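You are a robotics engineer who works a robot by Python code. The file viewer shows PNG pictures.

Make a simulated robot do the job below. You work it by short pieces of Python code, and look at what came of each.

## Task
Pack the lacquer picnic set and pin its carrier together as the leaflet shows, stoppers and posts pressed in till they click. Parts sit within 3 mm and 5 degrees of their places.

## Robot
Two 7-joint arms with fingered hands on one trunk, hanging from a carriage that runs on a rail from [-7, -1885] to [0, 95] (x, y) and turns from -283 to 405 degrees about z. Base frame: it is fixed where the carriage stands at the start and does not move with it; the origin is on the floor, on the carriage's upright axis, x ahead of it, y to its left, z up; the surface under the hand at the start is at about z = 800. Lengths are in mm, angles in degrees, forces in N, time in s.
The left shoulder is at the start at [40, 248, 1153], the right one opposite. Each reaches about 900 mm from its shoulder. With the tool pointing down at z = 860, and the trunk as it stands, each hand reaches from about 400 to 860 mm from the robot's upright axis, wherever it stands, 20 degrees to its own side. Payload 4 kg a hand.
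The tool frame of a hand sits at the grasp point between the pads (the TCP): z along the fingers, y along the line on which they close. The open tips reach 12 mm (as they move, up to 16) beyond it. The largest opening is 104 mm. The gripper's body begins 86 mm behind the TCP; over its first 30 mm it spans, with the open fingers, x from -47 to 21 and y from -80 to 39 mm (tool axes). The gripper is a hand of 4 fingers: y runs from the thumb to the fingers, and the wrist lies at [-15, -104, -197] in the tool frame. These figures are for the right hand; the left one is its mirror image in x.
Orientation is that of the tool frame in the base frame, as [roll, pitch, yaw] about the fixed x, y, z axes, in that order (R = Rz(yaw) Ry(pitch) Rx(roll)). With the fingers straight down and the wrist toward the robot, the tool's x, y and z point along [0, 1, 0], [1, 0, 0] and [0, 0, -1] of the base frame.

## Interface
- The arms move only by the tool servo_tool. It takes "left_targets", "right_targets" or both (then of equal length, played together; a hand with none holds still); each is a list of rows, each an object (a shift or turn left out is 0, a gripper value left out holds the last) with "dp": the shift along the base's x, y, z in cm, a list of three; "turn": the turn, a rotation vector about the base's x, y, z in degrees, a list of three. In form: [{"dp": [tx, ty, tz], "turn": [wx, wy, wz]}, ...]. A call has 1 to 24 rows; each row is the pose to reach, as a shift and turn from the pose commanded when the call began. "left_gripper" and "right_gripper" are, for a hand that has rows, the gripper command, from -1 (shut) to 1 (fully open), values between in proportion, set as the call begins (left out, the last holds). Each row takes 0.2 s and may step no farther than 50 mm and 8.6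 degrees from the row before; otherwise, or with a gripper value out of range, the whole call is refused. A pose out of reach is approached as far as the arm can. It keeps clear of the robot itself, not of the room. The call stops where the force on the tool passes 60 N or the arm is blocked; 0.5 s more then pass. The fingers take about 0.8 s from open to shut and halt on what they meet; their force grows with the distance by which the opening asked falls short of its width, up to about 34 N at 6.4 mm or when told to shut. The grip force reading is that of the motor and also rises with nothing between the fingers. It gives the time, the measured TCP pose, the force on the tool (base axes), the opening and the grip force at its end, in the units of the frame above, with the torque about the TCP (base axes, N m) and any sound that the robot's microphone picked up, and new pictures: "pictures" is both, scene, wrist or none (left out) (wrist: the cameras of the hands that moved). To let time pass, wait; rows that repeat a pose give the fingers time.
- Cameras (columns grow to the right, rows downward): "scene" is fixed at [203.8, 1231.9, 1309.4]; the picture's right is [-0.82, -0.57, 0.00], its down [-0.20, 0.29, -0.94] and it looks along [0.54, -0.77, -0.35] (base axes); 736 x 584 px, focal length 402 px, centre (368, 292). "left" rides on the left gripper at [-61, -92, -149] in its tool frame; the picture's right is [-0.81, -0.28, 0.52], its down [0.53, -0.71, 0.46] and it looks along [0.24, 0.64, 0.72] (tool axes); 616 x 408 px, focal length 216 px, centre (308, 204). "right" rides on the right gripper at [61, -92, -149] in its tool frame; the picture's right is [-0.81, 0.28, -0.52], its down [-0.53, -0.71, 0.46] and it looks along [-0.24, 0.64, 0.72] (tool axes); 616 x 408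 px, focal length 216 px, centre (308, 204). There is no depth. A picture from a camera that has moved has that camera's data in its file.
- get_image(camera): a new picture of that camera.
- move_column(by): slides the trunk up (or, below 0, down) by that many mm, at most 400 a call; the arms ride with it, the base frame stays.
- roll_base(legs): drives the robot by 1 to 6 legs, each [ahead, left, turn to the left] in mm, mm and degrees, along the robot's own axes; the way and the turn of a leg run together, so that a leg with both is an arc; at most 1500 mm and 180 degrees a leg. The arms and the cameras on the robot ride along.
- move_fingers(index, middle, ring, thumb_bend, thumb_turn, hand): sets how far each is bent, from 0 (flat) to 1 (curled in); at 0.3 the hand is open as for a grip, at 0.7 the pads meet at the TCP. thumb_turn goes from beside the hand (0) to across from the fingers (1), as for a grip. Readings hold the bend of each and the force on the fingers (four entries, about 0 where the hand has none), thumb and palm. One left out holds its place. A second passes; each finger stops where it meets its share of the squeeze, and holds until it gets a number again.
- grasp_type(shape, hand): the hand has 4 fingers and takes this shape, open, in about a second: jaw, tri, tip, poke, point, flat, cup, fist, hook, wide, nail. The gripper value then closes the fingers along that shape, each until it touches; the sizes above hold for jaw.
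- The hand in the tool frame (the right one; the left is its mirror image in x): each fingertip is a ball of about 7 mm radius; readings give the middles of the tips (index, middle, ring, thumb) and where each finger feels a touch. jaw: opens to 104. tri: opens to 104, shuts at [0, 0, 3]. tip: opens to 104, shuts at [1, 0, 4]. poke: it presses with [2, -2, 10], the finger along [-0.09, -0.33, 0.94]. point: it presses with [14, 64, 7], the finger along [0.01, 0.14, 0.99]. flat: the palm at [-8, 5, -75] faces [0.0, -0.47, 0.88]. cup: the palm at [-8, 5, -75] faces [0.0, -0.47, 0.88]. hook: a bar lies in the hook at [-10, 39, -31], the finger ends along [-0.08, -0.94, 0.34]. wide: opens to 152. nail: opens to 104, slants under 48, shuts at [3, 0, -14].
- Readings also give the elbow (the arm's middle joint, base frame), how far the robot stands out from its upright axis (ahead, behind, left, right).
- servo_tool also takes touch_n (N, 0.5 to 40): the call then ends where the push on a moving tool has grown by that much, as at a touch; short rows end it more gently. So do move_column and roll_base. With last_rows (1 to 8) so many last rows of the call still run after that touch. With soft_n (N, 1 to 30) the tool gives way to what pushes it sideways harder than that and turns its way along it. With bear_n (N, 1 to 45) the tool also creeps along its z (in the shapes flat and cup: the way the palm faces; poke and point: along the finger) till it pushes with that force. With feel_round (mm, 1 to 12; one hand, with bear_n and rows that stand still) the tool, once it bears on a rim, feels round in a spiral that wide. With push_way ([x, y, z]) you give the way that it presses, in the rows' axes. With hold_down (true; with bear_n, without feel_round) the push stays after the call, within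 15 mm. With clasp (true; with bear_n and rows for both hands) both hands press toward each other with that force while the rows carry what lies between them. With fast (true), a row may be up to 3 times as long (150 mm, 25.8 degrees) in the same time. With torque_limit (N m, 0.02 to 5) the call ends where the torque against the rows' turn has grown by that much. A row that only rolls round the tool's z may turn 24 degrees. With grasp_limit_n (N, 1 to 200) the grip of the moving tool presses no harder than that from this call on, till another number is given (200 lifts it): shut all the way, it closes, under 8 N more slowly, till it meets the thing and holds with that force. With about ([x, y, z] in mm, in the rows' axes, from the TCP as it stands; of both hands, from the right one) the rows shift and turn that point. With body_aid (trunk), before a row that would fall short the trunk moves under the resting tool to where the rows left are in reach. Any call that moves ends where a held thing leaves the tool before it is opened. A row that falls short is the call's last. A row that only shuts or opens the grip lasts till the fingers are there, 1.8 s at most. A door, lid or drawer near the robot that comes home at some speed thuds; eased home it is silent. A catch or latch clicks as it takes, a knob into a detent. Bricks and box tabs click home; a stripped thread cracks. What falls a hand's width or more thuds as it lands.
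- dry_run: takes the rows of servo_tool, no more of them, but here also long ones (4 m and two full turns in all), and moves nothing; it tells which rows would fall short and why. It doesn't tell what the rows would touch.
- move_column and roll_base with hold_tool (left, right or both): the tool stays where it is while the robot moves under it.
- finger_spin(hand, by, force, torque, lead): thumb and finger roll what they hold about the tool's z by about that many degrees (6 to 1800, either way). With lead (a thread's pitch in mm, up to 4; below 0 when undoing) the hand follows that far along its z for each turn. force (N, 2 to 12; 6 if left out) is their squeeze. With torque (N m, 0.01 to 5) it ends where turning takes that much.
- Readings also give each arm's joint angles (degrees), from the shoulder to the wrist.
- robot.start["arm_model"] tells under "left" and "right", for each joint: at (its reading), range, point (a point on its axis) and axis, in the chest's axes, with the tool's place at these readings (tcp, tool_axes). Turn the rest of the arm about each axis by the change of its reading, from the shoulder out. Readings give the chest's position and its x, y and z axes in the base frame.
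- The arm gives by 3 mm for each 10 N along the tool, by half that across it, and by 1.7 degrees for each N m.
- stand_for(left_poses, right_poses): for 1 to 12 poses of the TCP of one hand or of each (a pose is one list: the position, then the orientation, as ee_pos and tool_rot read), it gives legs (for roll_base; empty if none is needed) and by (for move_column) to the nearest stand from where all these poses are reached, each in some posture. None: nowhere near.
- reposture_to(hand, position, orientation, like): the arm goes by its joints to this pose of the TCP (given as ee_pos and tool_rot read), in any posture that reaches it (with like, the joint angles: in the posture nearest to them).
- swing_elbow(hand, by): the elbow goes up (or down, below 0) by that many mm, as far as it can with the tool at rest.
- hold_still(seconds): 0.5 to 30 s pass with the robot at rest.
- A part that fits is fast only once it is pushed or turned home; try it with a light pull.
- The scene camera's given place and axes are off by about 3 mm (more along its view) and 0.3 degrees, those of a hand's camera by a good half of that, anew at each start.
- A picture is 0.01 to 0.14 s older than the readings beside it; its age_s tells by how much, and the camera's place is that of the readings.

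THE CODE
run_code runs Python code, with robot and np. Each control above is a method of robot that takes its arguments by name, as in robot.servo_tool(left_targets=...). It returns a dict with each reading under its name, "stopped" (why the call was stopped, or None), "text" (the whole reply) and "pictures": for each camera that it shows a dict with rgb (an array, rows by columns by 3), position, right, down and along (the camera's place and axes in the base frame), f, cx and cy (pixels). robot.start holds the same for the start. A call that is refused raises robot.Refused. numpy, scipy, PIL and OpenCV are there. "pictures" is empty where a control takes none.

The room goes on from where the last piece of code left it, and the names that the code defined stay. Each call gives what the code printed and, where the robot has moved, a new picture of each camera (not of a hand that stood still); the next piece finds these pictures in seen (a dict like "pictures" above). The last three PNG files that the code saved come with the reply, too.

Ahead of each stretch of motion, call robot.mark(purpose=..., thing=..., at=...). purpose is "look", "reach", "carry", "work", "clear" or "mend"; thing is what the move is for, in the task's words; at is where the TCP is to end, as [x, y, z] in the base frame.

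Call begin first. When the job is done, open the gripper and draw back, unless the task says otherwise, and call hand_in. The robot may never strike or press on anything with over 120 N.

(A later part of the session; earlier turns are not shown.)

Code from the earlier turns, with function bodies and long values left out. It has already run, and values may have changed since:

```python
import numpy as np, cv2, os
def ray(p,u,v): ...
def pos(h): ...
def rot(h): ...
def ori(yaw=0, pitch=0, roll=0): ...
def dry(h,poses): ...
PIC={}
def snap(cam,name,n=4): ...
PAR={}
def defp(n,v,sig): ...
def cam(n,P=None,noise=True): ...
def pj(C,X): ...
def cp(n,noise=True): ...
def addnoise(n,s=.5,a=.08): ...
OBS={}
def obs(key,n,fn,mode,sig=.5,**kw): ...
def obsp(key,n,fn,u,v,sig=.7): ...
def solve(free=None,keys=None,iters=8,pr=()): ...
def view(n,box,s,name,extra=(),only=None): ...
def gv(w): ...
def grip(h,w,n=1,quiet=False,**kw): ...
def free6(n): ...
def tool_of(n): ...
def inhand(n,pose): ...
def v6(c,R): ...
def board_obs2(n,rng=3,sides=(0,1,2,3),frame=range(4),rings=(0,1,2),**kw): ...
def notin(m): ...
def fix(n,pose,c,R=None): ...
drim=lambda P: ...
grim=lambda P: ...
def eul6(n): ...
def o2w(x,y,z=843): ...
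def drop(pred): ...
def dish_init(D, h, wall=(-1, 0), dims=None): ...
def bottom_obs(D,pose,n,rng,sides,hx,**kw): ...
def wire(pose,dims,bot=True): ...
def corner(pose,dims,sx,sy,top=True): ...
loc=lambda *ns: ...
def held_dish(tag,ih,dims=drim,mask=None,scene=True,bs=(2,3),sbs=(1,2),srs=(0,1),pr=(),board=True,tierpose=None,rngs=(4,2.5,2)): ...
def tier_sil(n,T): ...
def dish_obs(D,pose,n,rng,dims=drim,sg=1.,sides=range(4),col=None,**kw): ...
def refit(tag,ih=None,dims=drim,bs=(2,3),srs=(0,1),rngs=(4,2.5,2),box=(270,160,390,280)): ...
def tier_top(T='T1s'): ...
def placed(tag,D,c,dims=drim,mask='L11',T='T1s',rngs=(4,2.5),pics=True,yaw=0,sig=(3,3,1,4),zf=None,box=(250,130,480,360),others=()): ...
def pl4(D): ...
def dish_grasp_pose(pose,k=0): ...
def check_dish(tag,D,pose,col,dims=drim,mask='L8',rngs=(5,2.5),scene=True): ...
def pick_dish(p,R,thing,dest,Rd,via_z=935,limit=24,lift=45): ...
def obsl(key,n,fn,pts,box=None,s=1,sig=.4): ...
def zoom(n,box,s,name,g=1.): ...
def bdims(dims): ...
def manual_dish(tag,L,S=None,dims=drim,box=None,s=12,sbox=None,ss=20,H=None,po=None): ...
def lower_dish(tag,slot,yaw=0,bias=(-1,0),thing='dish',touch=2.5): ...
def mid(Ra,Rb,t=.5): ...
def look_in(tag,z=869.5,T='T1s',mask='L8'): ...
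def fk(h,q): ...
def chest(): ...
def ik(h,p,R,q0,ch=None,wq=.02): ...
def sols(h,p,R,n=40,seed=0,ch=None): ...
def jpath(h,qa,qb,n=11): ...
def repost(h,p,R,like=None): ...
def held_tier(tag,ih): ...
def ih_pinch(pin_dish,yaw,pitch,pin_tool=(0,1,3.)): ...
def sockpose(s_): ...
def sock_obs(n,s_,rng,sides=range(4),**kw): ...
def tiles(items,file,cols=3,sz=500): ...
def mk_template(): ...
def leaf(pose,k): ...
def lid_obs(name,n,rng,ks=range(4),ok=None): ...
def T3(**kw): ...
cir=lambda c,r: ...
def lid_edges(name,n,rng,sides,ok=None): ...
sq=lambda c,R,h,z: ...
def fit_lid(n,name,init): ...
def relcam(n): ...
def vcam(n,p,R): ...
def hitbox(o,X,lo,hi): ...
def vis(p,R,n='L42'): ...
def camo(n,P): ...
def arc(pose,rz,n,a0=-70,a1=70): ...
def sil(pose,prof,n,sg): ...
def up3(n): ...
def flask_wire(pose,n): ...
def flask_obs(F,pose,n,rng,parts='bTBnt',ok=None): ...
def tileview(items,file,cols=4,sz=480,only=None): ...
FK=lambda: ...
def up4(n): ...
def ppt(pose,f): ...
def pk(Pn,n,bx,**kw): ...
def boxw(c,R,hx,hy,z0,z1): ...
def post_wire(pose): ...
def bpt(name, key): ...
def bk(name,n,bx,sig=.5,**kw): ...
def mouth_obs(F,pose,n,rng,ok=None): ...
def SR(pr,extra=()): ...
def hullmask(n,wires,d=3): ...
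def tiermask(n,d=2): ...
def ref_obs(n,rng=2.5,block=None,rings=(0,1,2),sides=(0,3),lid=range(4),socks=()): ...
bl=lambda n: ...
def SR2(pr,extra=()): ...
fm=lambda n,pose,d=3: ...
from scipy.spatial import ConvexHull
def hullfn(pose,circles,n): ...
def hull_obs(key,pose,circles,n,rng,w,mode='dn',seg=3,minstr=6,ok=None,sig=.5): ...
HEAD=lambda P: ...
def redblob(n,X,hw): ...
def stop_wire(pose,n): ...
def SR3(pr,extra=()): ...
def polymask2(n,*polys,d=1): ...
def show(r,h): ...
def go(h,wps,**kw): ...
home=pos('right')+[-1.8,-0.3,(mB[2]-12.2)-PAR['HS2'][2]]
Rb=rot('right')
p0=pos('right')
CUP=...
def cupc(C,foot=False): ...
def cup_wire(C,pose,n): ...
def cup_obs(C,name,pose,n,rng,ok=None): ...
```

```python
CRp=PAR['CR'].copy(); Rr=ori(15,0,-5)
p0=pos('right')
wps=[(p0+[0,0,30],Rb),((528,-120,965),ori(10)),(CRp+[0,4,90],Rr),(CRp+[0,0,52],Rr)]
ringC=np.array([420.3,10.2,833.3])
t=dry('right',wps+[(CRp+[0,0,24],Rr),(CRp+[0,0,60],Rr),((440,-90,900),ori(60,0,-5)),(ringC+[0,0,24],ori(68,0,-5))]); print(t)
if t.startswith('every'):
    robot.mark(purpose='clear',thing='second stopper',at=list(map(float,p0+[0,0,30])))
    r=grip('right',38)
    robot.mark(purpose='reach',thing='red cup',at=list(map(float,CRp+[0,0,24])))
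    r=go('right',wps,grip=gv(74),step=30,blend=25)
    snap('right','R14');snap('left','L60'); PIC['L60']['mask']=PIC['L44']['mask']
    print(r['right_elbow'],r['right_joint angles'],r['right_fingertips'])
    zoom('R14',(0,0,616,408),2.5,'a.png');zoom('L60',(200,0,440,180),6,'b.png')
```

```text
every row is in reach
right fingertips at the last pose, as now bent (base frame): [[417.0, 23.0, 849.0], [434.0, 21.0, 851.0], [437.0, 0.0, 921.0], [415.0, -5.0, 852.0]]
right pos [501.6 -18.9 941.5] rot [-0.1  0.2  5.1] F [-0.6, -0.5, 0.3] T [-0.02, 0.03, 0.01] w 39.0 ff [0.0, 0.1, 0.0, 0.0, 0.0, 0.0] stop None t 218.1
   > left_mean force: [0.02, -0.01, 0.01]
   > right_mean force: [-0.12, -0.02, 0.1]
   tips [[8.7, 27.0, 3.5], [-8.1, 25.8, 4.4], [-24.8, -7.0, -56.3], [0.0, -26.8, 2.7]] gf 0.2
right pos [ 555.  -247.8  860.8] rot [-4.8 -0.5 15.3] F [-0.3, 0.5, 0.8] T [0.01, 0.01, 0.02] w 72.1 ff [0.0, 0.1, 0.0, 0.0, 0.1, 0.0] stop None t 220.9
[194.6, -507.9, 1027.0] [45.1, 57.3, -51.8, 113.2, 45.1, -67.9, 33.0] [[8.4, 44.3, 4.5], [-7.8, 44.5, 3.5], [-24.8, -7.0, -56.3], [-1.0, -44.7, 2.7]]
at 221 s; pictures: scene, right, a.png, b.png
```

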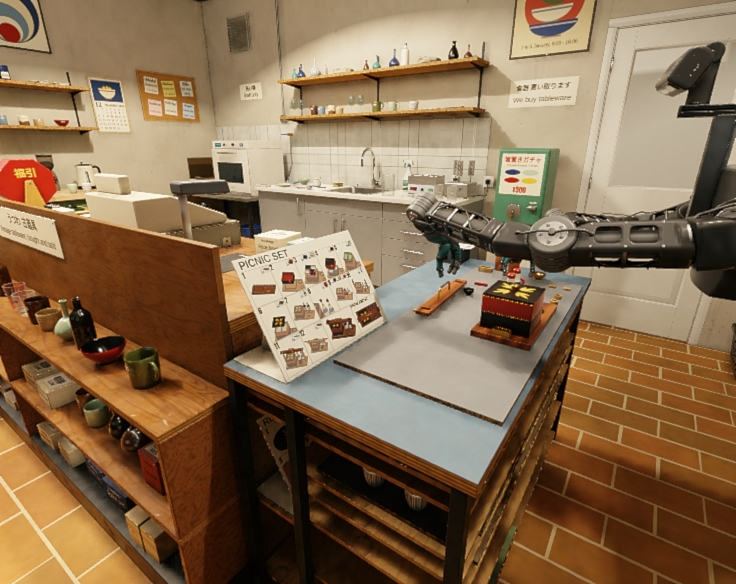

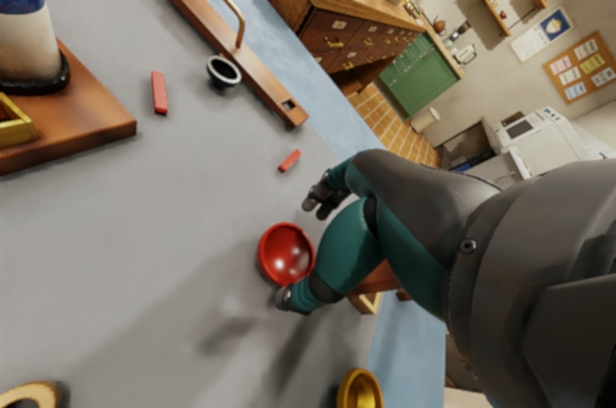

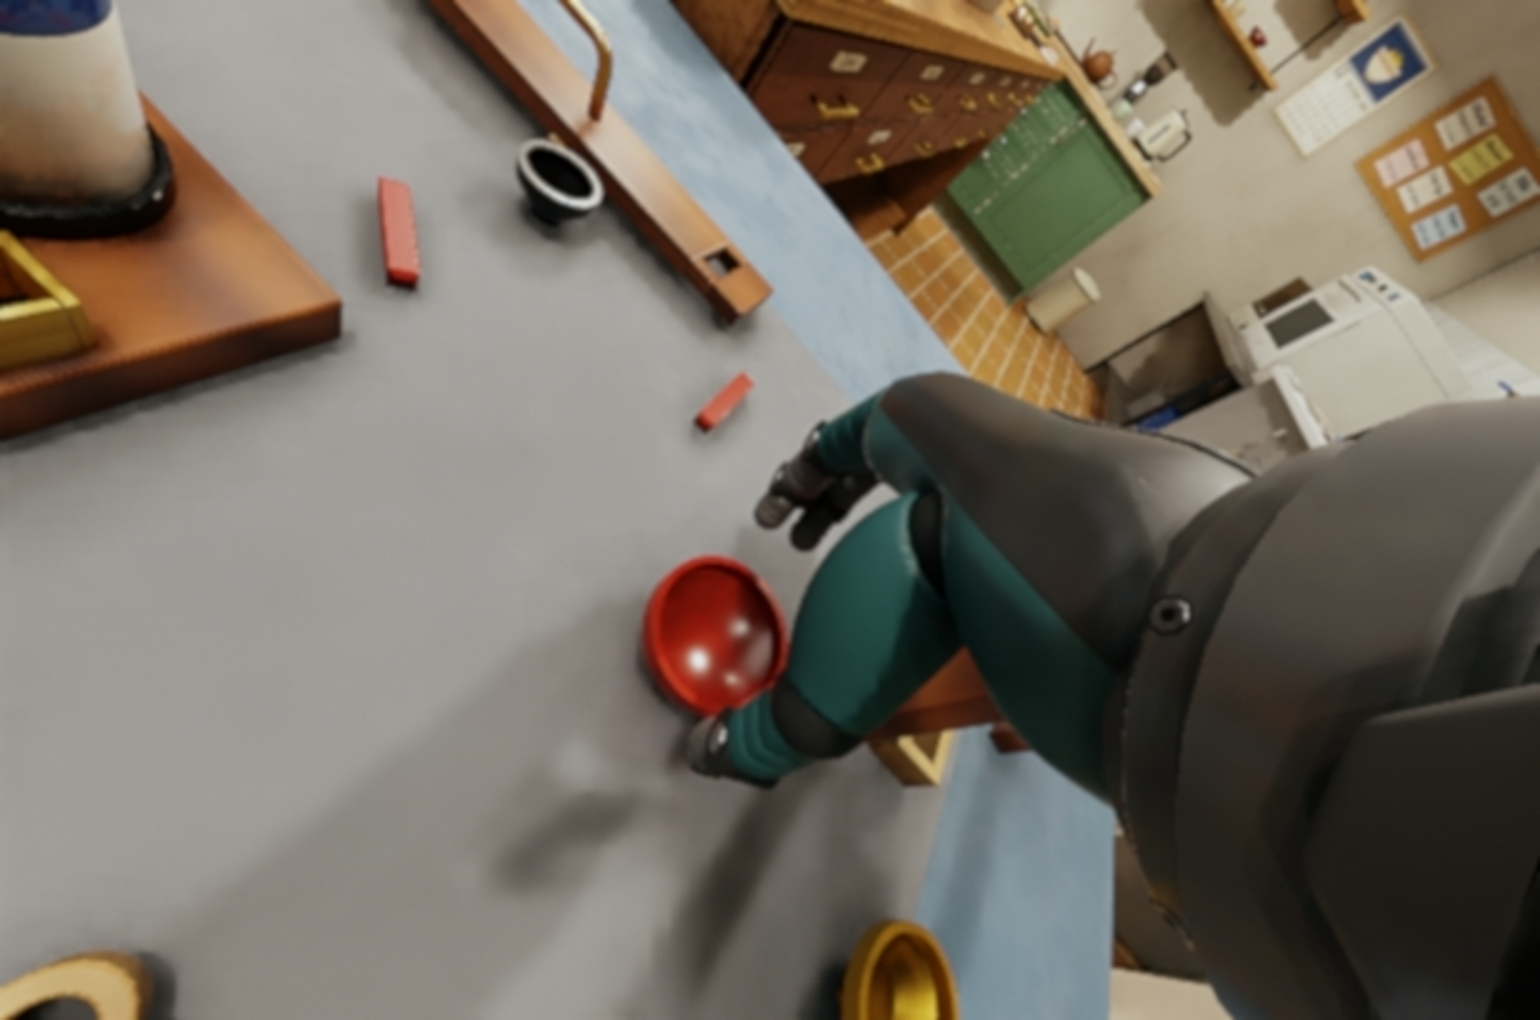

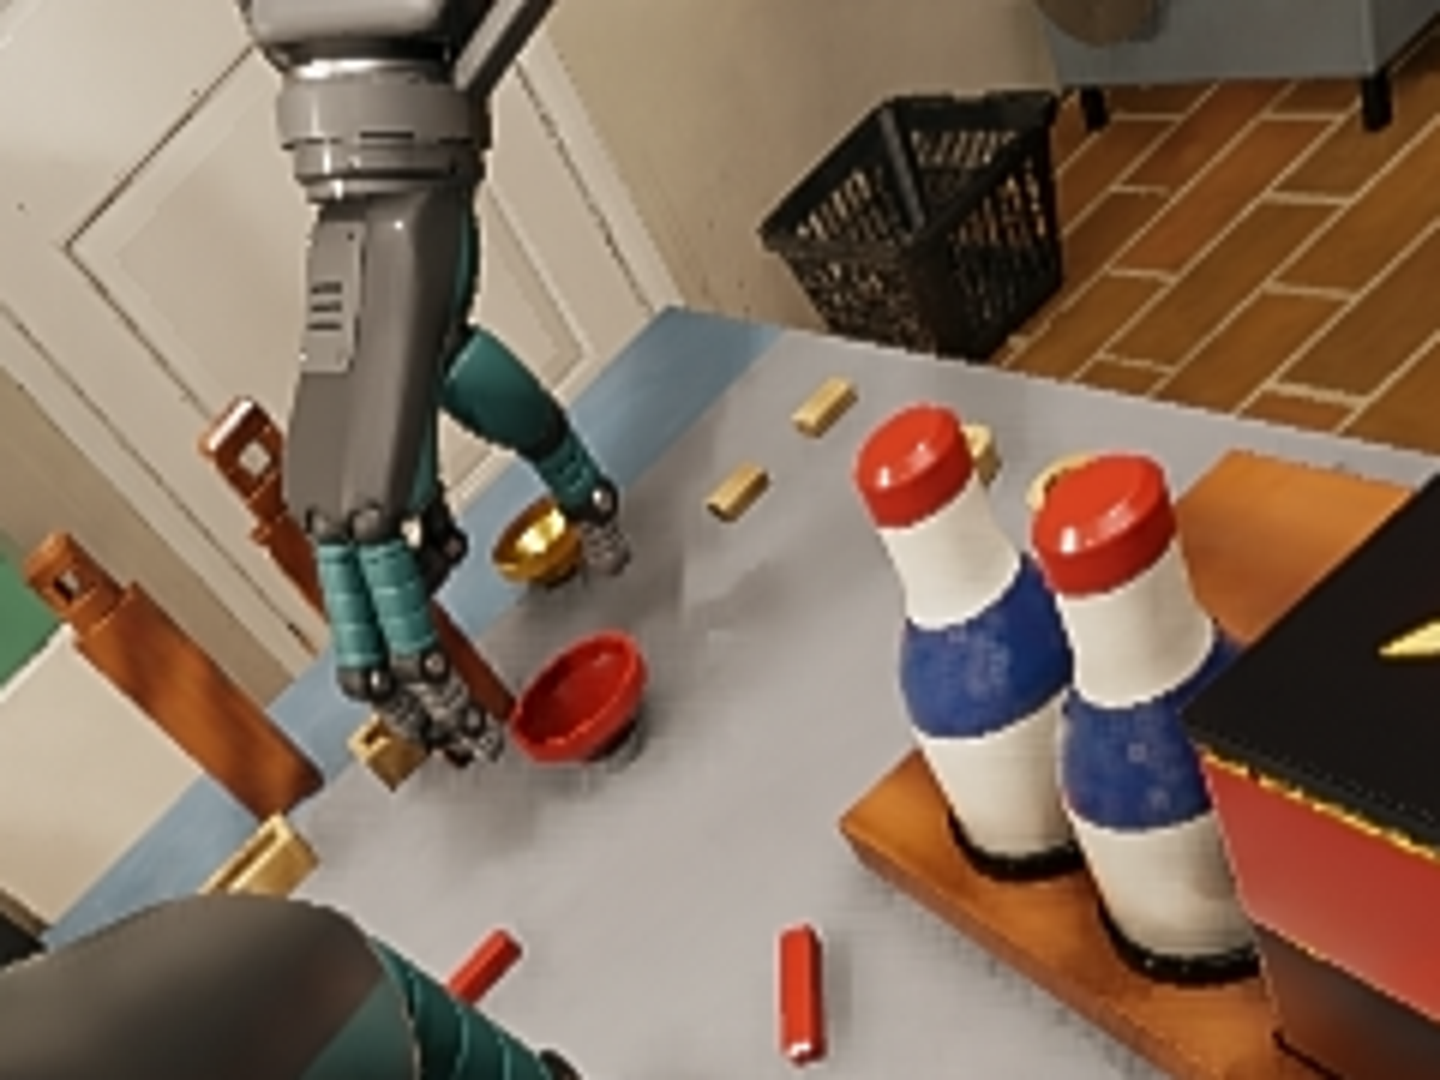

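```python
def on_toolx(n,u,v,x,tp,tR):
    q=cp(n); d=tR.inv().apply(ray(q,u,v)); o=tR.inv().apply(np.array(q['position'])-tp); return o+d*(x-o[0])/d[0]
tp,tR=pos('right'),rot('right')
for nm,(u,v),x in [('PIP',(430,662),18),('DIP',(484,743),17),('MCP',(372,518),20),('PIPout',(392,680),9),('thIP',(602,498),9),('thOut',(562,425),0),('thOut2',(505,345),0)]:
    print(nm,on_toolx('L60',200+u/6,v/6,x,tp,tR))
n='R14'
polymask2(n,[(616,150),(560,158),(500,195),(380,148),(355,155),(300,200),(300,212),(318,222),(322,240),(314,272),(290,286),(274,292),(276,308),(306,316),(345,298),(385,262),(410,300),(446,325),(490,408),(616,408)])
bk('BAR',n,(0,0,2.5,0,0),sig=.8,cRf=(772,290),cRn=(738,316))
board_obs2(n,rng=2.5,sides=(0,),frame=[],rings=())
for rng in (3,1.5):
    cup_obs('CR','CR',up3('CR'),n,rng); cup_obs('CG','CG',up3('CG'),n,rng)
    solve(free=loc('CR','CRd','CG','CGd',n),keys=[k for k in OBS if k[0] in('CRh','CGh') or k[1]==n],pr=['CR','CRd','CG','CGd','n_R14'])
tileview([(n,PAR['CR']+[0,0,12],42,cup_wire('CR',up3('CR'),n))],'a.png',cols=1,sz=600)
```

```text
PIP [ 18.   46.3 -42.6]
DIP [17.  48.8 -5.8]
MCP [ 20.   32.6 -89.4]
PIPout [  9.   58.1 -44.5]
thIP [  9.  -49.1 -24.5]
thOut [  0. -55. -49.]
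thOut2 [  0.  -51.3 -82. ]
CR [ 555.79 -248.12  813.3 ] +- [0.13 0.2  0.3 ]
CRd [29.71 24.22 17.14 16.  ] +- [0.12 0.38 0.5  3.  ]
CG [ 505.52 -380.88  813.32] +- [0.23 0.4  0.3 ]
CGd [23.82 25.53 20.49 12.  ] +- [0.16 0.43 0.66 3.  ]
n_R14 [ 0.85 -0.88 -0.17  0.06  0.01 -0.1 ] +- [0.2  0.22 0.29 0.07 0.08 0.05]
bad []
CR [ 555.81 -248.19  813.3 ] +- [0.13 0.2  0.3 ]
CRd [29.77 24.15 17.12 16.  ] +- [0.13 0.38 0.49 3.  ]
CG [ 505.48 -380.75  813.32] +- [0.22 0.39 0.3 ]
CGd [23.8  25.65 20.01 12.  ] +- [0.16 0.43 0.67 3.  ]
n_R14 [ 0.82 -0.86 -0.13  0.06  0.01 -0.1 ] +- [0.2  0.22 0.29 0.07 0.08 0.05]
bad []
at 221 s; pictures: a.png
```

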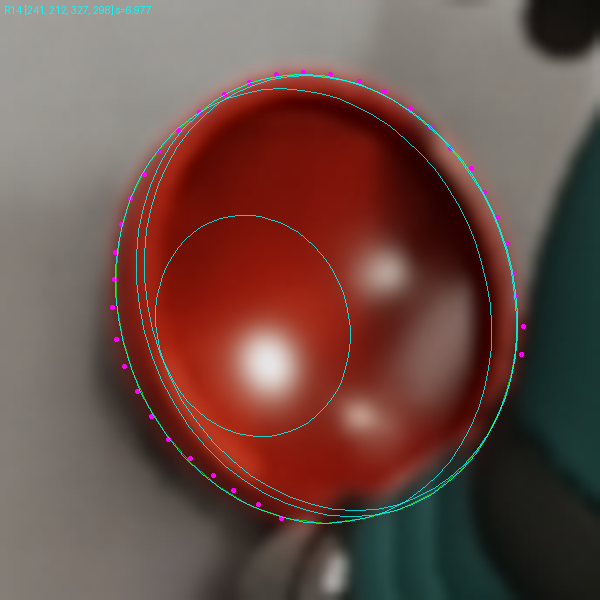

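```python
CRp=PAR['CR'].copy()
pg=CRp+[0,0,20.3]-Rr.apply([-0.5,0.2,3.3])-PAR['n_R14'][:3]
r=go('right',[(pg+[0,0,12],Rr),(pg,Rr)],step=10,touch_n=2)
print(pos('right')-pg)
if not r['stopped']: r=grip('right',30,grasp_limit_n=8)
snap('right','R15');snap('left','L61'); zoom('R15',(230,180,380,330),6,'a.png');zoom('L61',(240,70,330,150),10,'b.png')
```

```text
right pos [ 554.  -247.2  836.7] rot [-5.3 -0.7 14.7] F [0.3, 0.5, 0.4] T [-0.02, 0.02, 0.0] w 72.1 ff [0.0, 0.0, 0.1, 0.1, 0.0, 0.0] stop None t 222.4
[-0.6 -0.6 -0.3]
right pos [ 553.9 -247.3  836.8] rot [-5.3 -0.7 14.7] F [-0.1, 0.0, -0.5] T [0.03, -0.02, -0.04] w 52.6 ff [3.9, 4.4, 0.1, 0.1, 8.2, 0.1] stop None t 223.7
   > left_mean force: [-0.08, 0.03, -0.05]
   > right_mean force: [0.21, -0.24, -0.06]
   > right_touch: [[6.5, 29.5, 4.0], [-7.9, 29.1, 3.3], -, [0.7, -29.5, 4.0]]
   tips [[7.7, 34.1, 4.3], [-9.3, 33.9, 3.8], [-24.8, -6.6, -60.6], [1.4, -35.1, 2.9]] gf 8.0
at 224 s; pictures: scene, right, a.png, b.png
```

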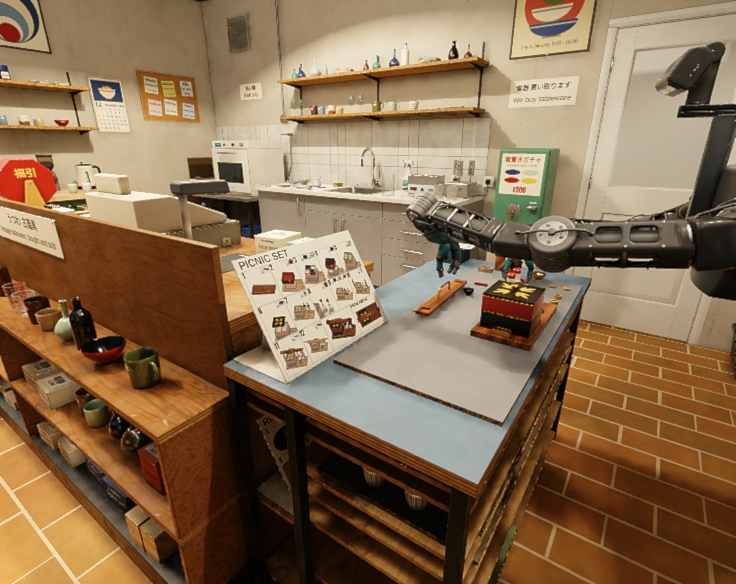

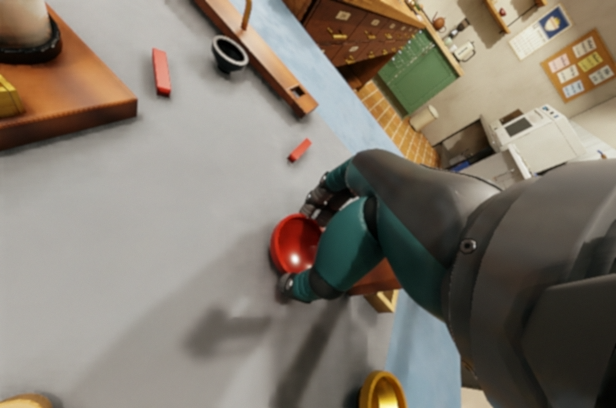

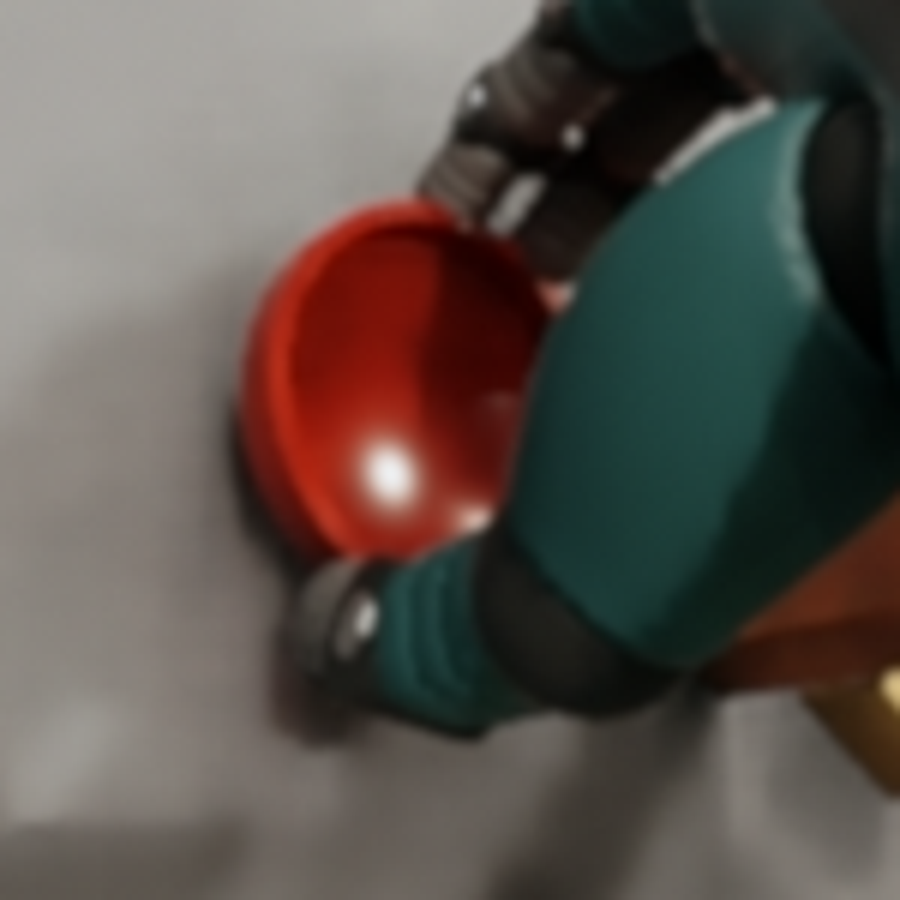

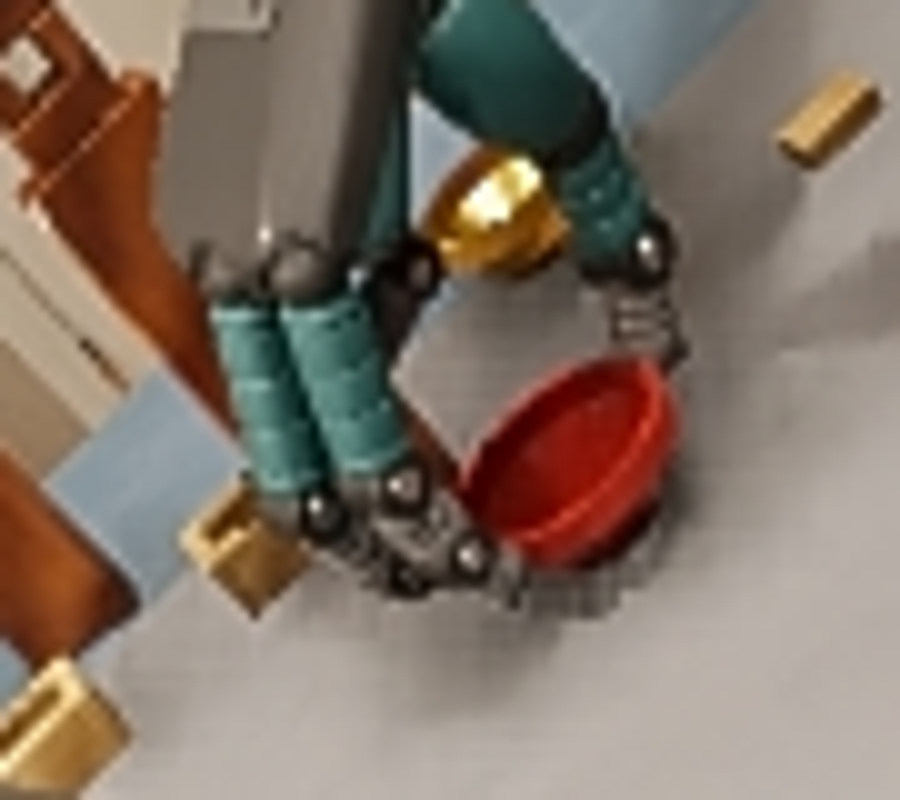

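```python
p0=pos('right'); Rq=ori(62,0,-5); hov=ringC+[0,0,23.5+11]
robot.mark(purpose='carry',thing='red cup',at=list(map(float,ringC+[0,0,23.5])))
r=go('right',[(p0+[-8,8,35],Rr),((425,-125,893),ori(50,0,-5)),(hov+[-6,-22,18],Rq),(hov,Rq)],step=28,blend=35)
snap('right','R16');snap('left','L62')
print(r['right_elbow'],r['right_joint angles'])
zoom('R16',(0,0,616,408),2.5,'a.png');zoom('R16',(230,180,380,330),6,'b.png')
```

```text
right pos [421.3  10.2 868.9] rot [-4.1 -3.  62.2] F [0.4, 0.1, -0.4] T [0.04, 0.01, 0.02] w 52.1 ff [3.2, 4.9, 0.0, 0.0, 7.7, 0.0] stop None t 227.2
   > right_touch: [[8.0, 27.7, 5.2], [-7.2, 29.3, 3.7], -, [0.1, -28.9, 2.5]]
[267.4, -407.9, 979.3] [50.8, 34.5, -65.3, 122.7, 49.2, -71.1, 13.7]
at 227 s; pictures: scene, right, a.png, b.png
```

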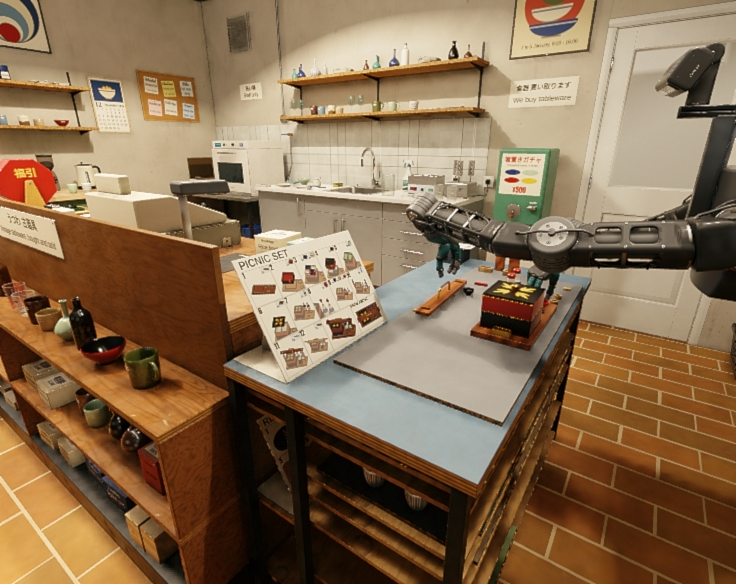

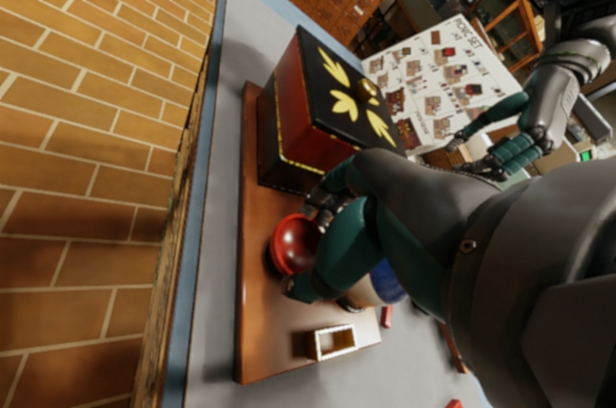

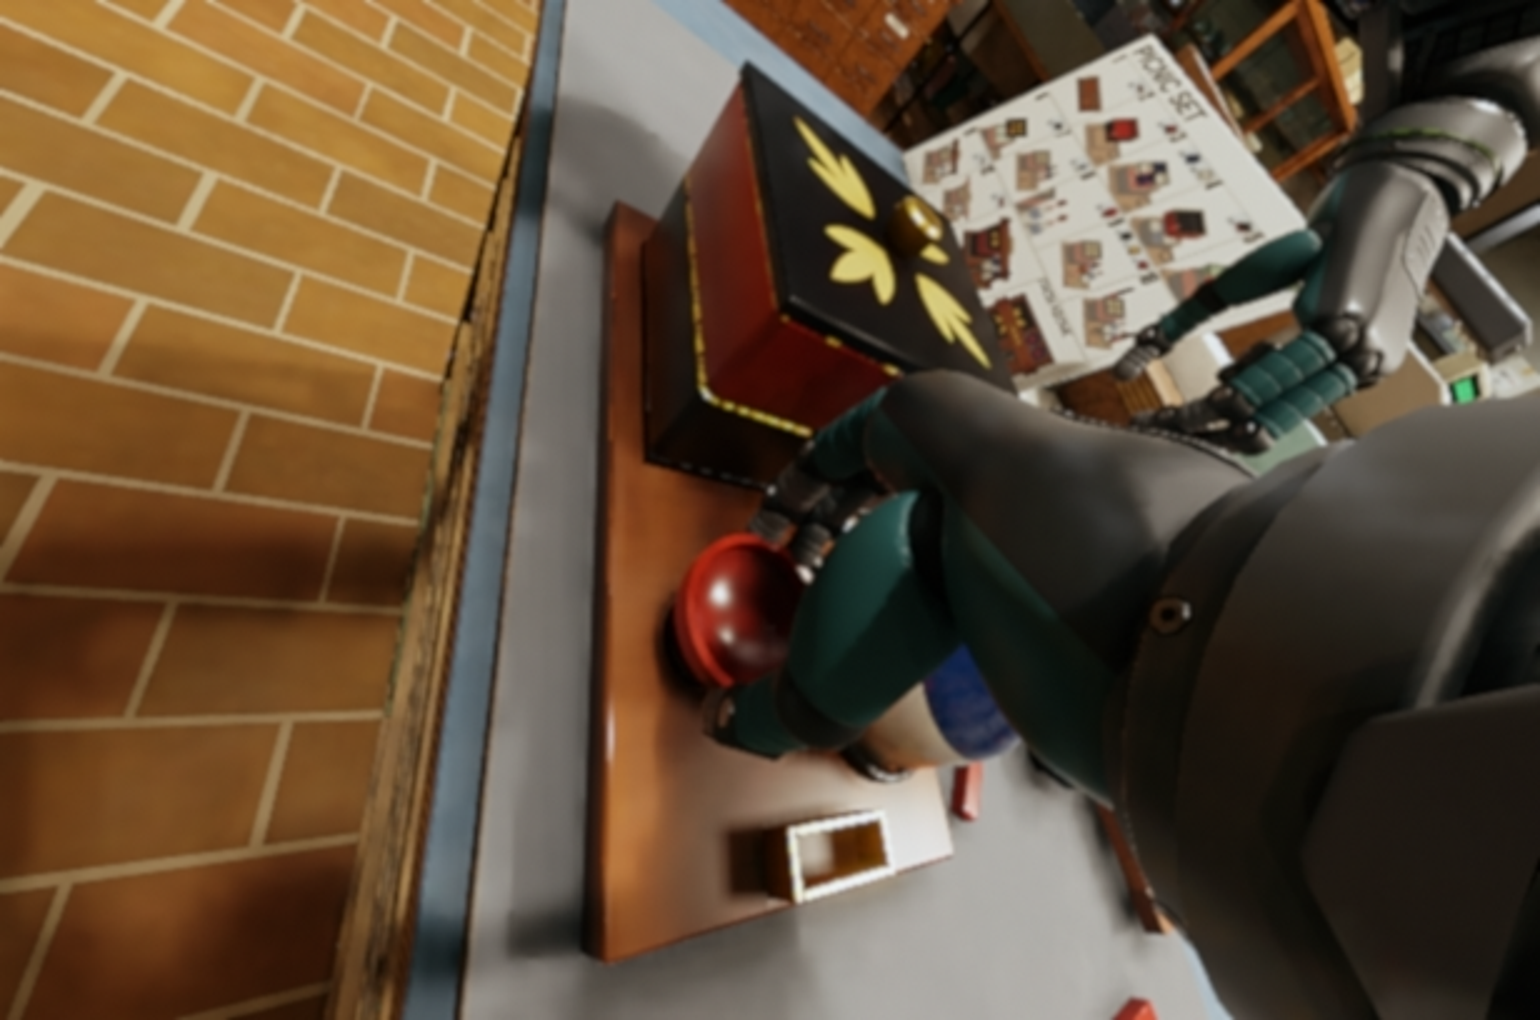

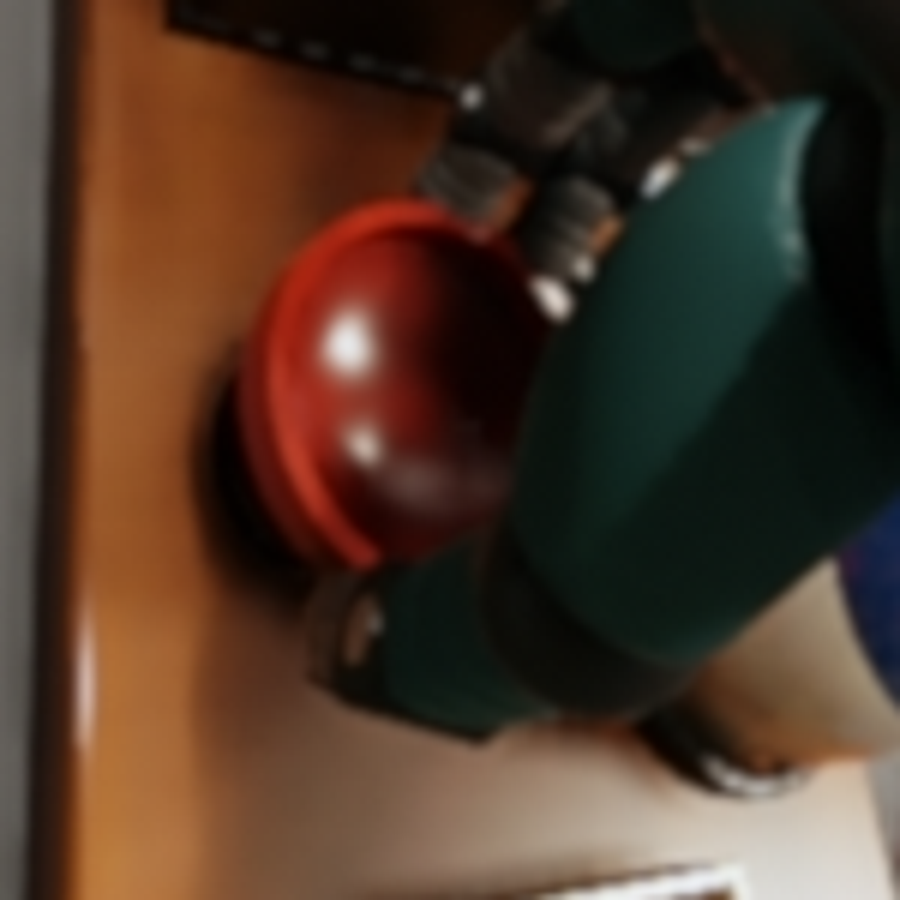

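```python
RM3=[(616,150),(560,158),(500,195),(380,148),(355,155),(325,175),(299,205),(299,212),(312,218),(322,230),(320,250),(314,266),(294,273),(280,274),(278,292),(308,304),(345,298),(385,262),(410,300),(446,325),(490,408),(616,408)]
polymask2('R15',RM3); polymask2('R16',RM3)
n='R16'
lid_obs('LIDs',n,2.5,ks=[1,2,3]); board_obs2(n,rng=2.5,sides=(3,),frame=[],rings=())
def sock_pts(n,s_,pts,sig=.5):
    # centre-line corners of the socket's top
    for (a,b),(u,v) in pts.items():
        obsp(f'skp{s_}{a}{b}',n,lambda P,a=a,b=b:sockpose(s_)(P)[0]+sockpose(s_)(P)[1]@np.array([a*(P['sk'][1]+P['sk'][3]/2),b*(P['sk'][2]+P['sk'][3]/2),P['sk'][4]]),u,v,sig)
sock_obs(n,-1,2,sides=(0,1,2))
flask_obs('HFB',up3('FB'),n,2,parts='B')
solve(free=loc(n),keys=[k for k in OBS if k[1]==n],pr=['n_R16'])
defp('CR2',PAR['CR'],[2,2,.3]); addnoise('R15')
for rng in (3,1.5):
    cup_obs('CR','CR2',up3('CR2'),'R15',rng); solve(free=loc('CR2'),keys=[k for k in OBS if k[0]=='CR2h'],pr=['CR2'])
ih=inhand('R15',up3('CR2')); tp,tR=tool_of(n)
defp('HC1',np.r_[tp+tR.apply(ih[0]),(tR*ih[1]).as_rotvec(degrees=True)],[1,1,.5,1.5,1.5,.001]); hc=free6('HC1')
print(PAR['HC1'])
for rng in (3,1.5):
    cup_obs('CR','HC1',hc,n,rng); solve(free=loc('HC1'),keys=[k for k in OBS if k[0]=='HC1h'],pr=['HC1'])
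view(n,(220,30,420,390),3,'a.png',extra=cup_wire('CR',hc,n)+[cir(ringC+[0,0,3.4],19.6)])
print(PAR['cring'],PAR['rw'])
```

```text
n_R16 [ 1.21  0.18 -0.31 -0.02  0.08 -0.06] +- [0.17 0.12 0.13 0.05 0.07 0.07]
bad []
CR2 [ 556.84 -247.33  813.23] +- [0.3  0.18 0.3 ]
bad [('CR2h', 'R15', 0.23, 1.16)]
CR2 [ 557.31 -247.68  813.3 ] +- [0.27 0.18 0.3 ]
bad []
[425.   12.9 845.1   0.7   0.1  47.5]
HC1 [424.12  12.33 844.86  -0.82  -0.63  47.48] +- [0.6  0.47 0.48 1.03 1.12 0.  ]
bad []
HC1 [424.01  12.29 844.81  -0.95  -0.52  47.48] +- [0.6  0.5  0.48 1.14 1.11 0.  ]
bad []
[-40.3 -73.3  18.3   1.5] [1.4 1.4 2.3]
at 227 s; pictures: a.png
```

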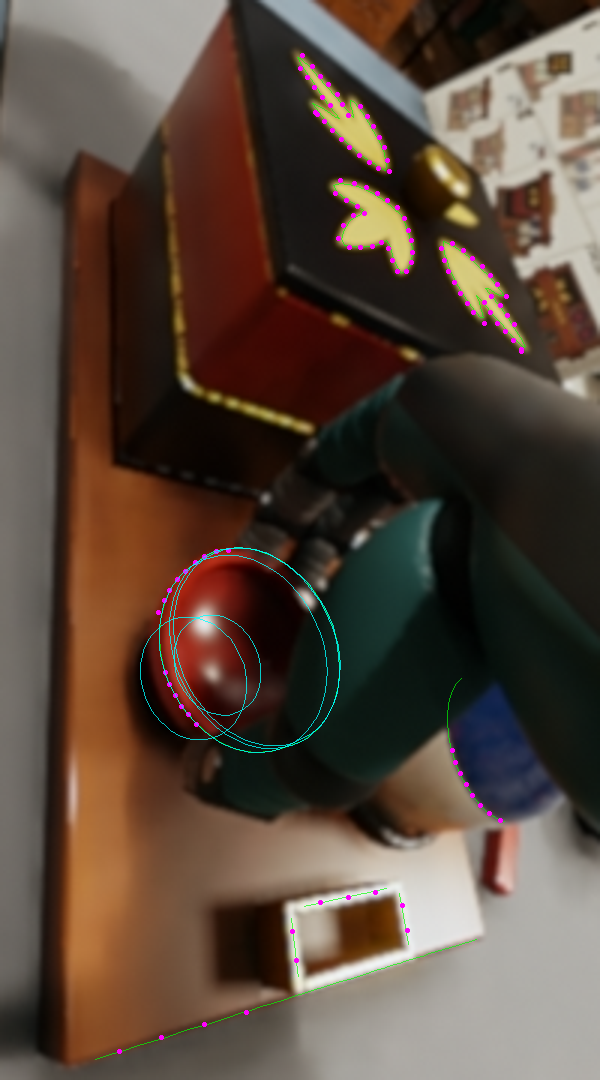

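```python
defp('rimw',[1.4],[.7])
def rim_obs(C,name,pose,n,rng,a=(-110,110),w=None,ok=None):
    obs(name+'r',n,arc(pose,lambda P:(P[C+'d'][0]-P['rimw'][0],P[C+'d'][1]),n,*a),'ridge',w=w or [1,0,0],rng=rng,seg=4,minstr=2,sg=1.,ok=ok,sig=.4)
OBS.pop(('HC1h','R16')); OBS.pop(('CR2h','R15'))
for n in ('R14','R13','R1'): rim_obs('CR','CR',up3('CR'),n,2,a=(-180,180))
solve(free=loc('CR','CRd','rimw'),keys=[k for k in OBS if k[0] in('CRh','CRr')],pr=['CR','CRd','rimw'])
defp('CR2',PAR['CR'],[2,2,.3])
for rng in (3,1.5):
    rim_obs('CR','CR2',up3('CR2'),'R15',rng); solve(free=loc('CR2'),keys=[k for k in OBS if k[0]=='CR2r'],pr=['CR2'])
n='R16'; ih=inhand('R15',up3('CR2')); tp,tR=tool_of(n)
defp('HC1',np.r_[tp+tR.apply(ih[0]),(tR*ih[1]).as_rotvec(degrees=True)],[1,1,.5,1.5,1.5,.001]); print(PAR['HC1'])
for rng in (3,1.5):
    rim_obs('CR','HC1',hc,n,rng); solve(free=loc('HC1'),keys=[k for k in OBS if k[0]=='HC1r'],pr=['HC1'])
tileview([('R14',PAR['CR']+[0,0,12],42,cup_wire('CR',up3('CR'),'R14')),('R15',PAR['CR']+[0,0,12],42,cup_wire('CR',up3('CR2'),'R15')),(n,PAR['HC1'][:3]+[0,0,12],42,cup_wire('CR',hc,n)+[cir(ringC+[0,0,3.4],19.6)])],'a.png',cols=3,sz=620)
```

```text
CR [ 555.7  -248.32  813.3 ] +- [0.1 0.1 0.3]
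CRd [29.79 24.13 17.15 16.  ] +- [0.1  0.34 0.44 3.  ]
rimw [1.16] +- [0.11]
bad []
CR2 [ 553.7  -247.55  813.22] +- [0.23 0.13 0.3 ]
bad []
CR2 [ 553.73 -247.48  813.24] +- [0.23 0.12 0.29]
bad []
[422.4  10.4 845.    0.7   0.1  47.5]
HC1 [421.97   9.66 844.75  -1.42  -0.16  47.48] +- [0.66 0.45 0.47 0.83 0.93 0.  ]
bad []
HC1 [421.88   9.87 844.8   -1.21  -0.24  47.48] +- [0.65 0.42 0.48 0.79 0.95 0.  ]
bad []
at 227 s; pictures: a.png
```

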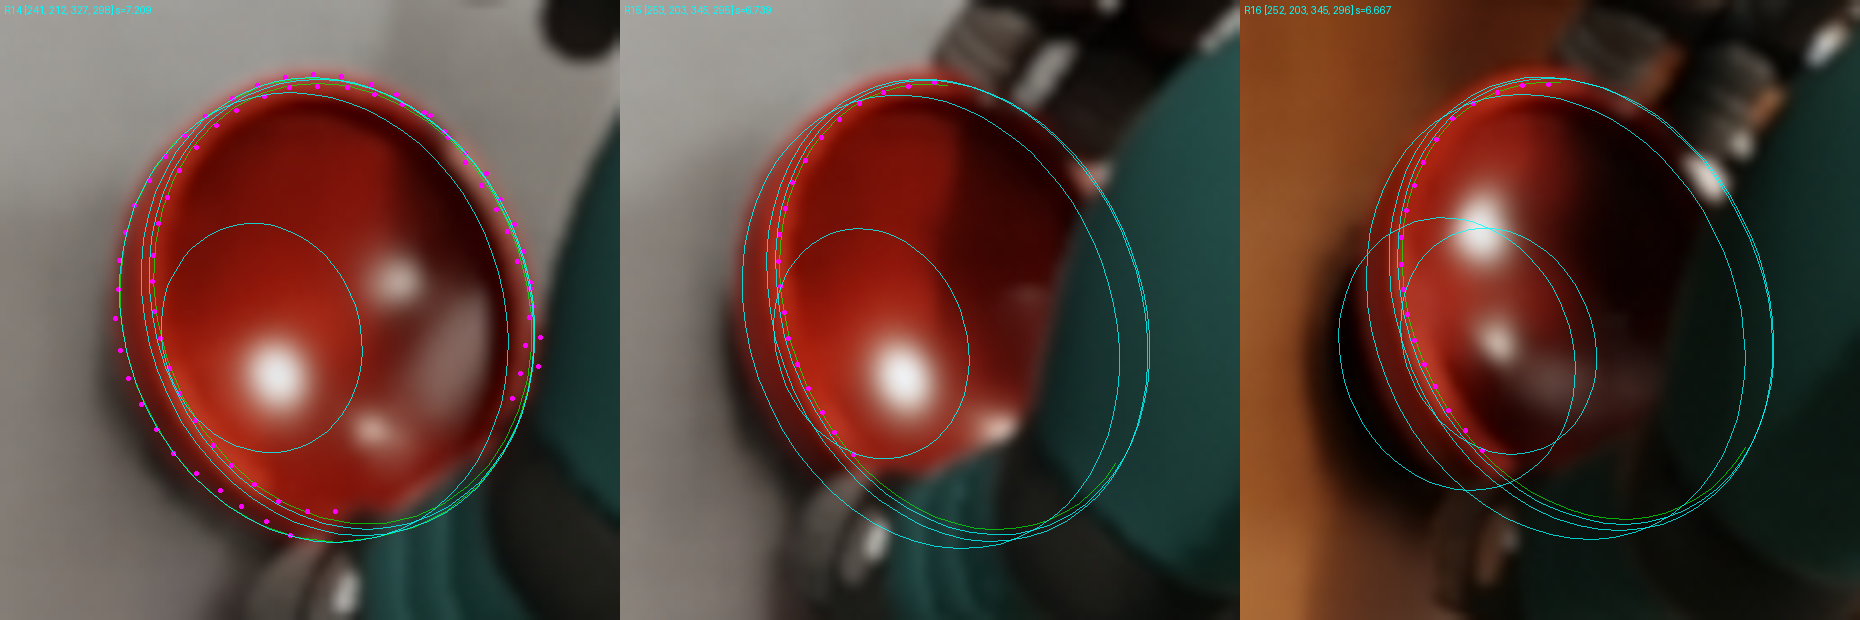

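```python
ringC=np.array([420.0,10.2,833.3])
p=pos('right')+ringC-[422.4,10.1,844.9]; Rq=rot('right')
r=go('right',[(p+[0,0,7],Rq),(p+[0,0,-2.5],Rq)],step=2.5,touch_n=2)
print(pos('right')-p)
snap('right','R17'); zoom('R17',(230,180,380,330),6,'b.png')
```

```text
right pos [417.9  10.3 857.1] rot [-4.2 -2.9 62. ] F [-0.2, -0.1, 0.8] T [0.01, 0.0, -0.03] w 52.1 ff [3.1, 4.2, 0.1, 0.0, 7.2, 0.0] stop stopped in row 7 (right hand): the force on the tool changed by as much as was asked; the commanded pose now lies on the row's line, as far along as the tool got t 229.1
   > right_touch: [[8.5, 28.6, 5.6], [-7.6, 28.9, 4.6], -, [1.7, -28.8, 3.5]]
[-1.   0.  -0.2]
at 229 s; pictures: scene, right, b.png
```

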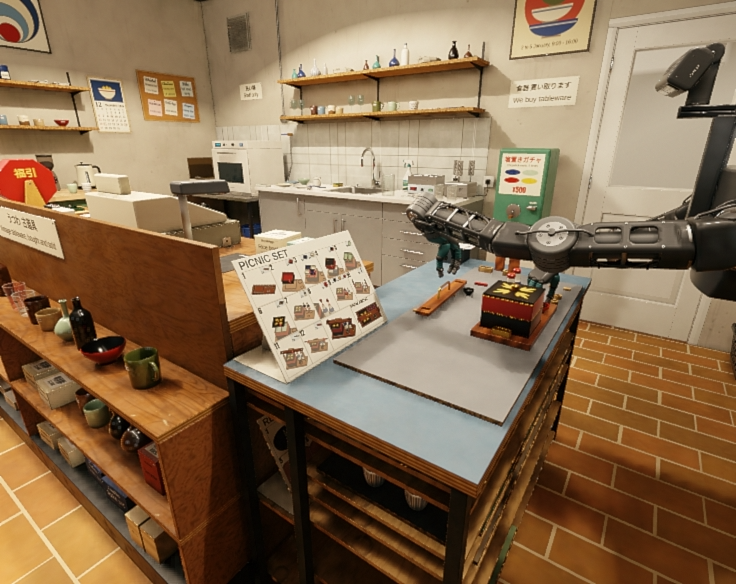

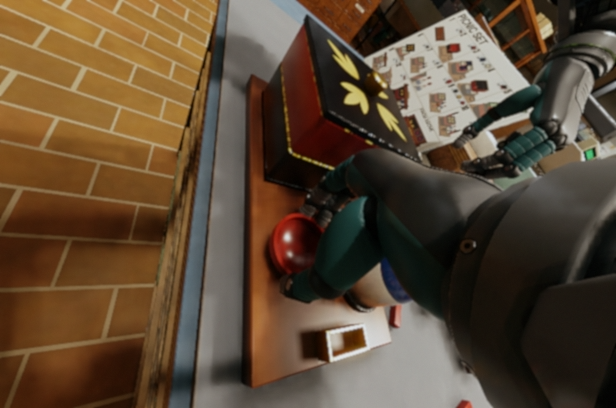

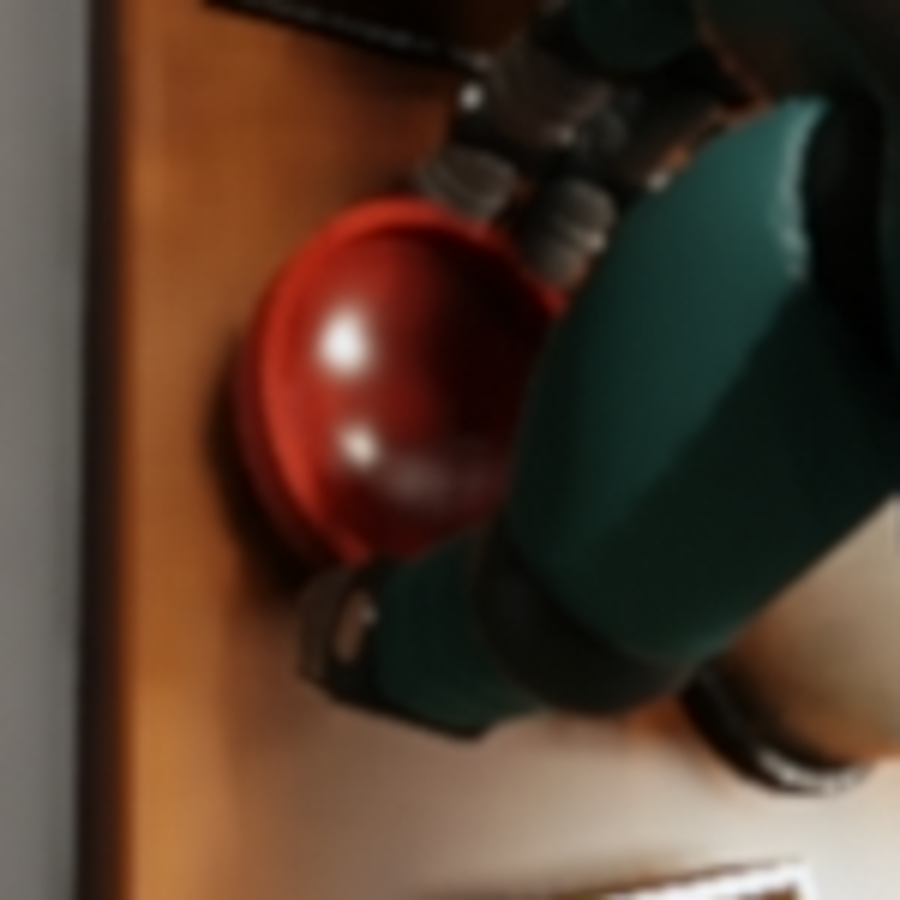

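```python
p0=pos('right')
robot.mark(purpose='clear',thing='red cup',at=list(map(float,p0+[-4,-45,40])))
r=grip('right',66)
r=go('right',[(p0+[0,0,26],Rq),(p0+[-4,-45,40],ori(52,0,-4))],step=24,blend=15)
n='R18'; snap('right',n); PIC[n]['mask']=PIC['R14']['mask']|PIC['R16']['mask']
defp('CRs',np.r_[ringC,0,0,0],[2,2,2,4,4,.001]); cr=free6('CRs')
lid_obs('LIDs',n,2.5,ks=[1,2,3]); board_obs2(n,rng=2.5,sides=(3,),frame=[],rings=())
solve(free=loc(n),keys=[k for k in OBS if k[1]==n],pr=['n_'+n])
for rng in (3,1.5):
    rim_obs('CR','CRs',cr,n,rng,a=(-180,180)); cup_obs('CR','CRs',cr,n,rng); solve(free=loc('CRs'),keys=[k for k in OBS if k[0][:3]=='CRs'],pr=['CRs'])
tileview([(n,ringC+[0,0,12],50,cup_wire('CR',cr,n)+[cir(ringC+[0,0,3.4],19.6)])],'a.png',cols=1,sz=800); zoom(n,(200,130,350,280),6,'b.png',g=.7)
```

```text
right pos [417.8  10.3 856.8] rot [-4.2 -2.9 62. ] F [0.5, -0.1, -0.6] T [-0.01, 0.0, 0.02] w 67.8 ff [0.0, 0.1, 0.1, 0.1, 0.1, 0.0] stop None t 230.2
   > left_mean force: [-0.27, 0.17, -0.03]
   > right_mean force: [-0.04, 0.14, 0.75]
   tips [[9.6, 40.4, 4.4], [-7.6, 40.0, 4.2], [-24.9, -6.7, -57.2], [0.1, -40.3, 2.6]] gf 0.0
right pos [414.6 -34.3 897.4] rot [-3.8 -1.7 52.4] F [0.4, 1.1, -0.1] T [0.0, 0.02, -0.05] w 68.1 ff [0.1, 0.0, 0.0, 0.1, 0.0, 0.1] stop None t 231.6
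n_R18 [ 1.17 -0.99 -0.06 -0.04  0.04 -0.08] +- [0.32 0.25 0.22 0.07 0.07 0.07]
bad [('LIDsleaf3', 'R18', -0.93, 1.23)]
CRs [421.21  11.33 831.06  -2.    -1.99  -0.  ] +- [0.61 0.41 0.73 0.6  0.54 0.  ]
bad [('CRsh', 'R18', -0.56, 1.4)]
CRs [419.96  11.71 831.75  -0.97  -0.63   0.  ] +- [0.54 0.43 0.69 0.56 0.53 0.  ]
bad []
at 232 s; pictures: scene, right, a.png, b.png
```

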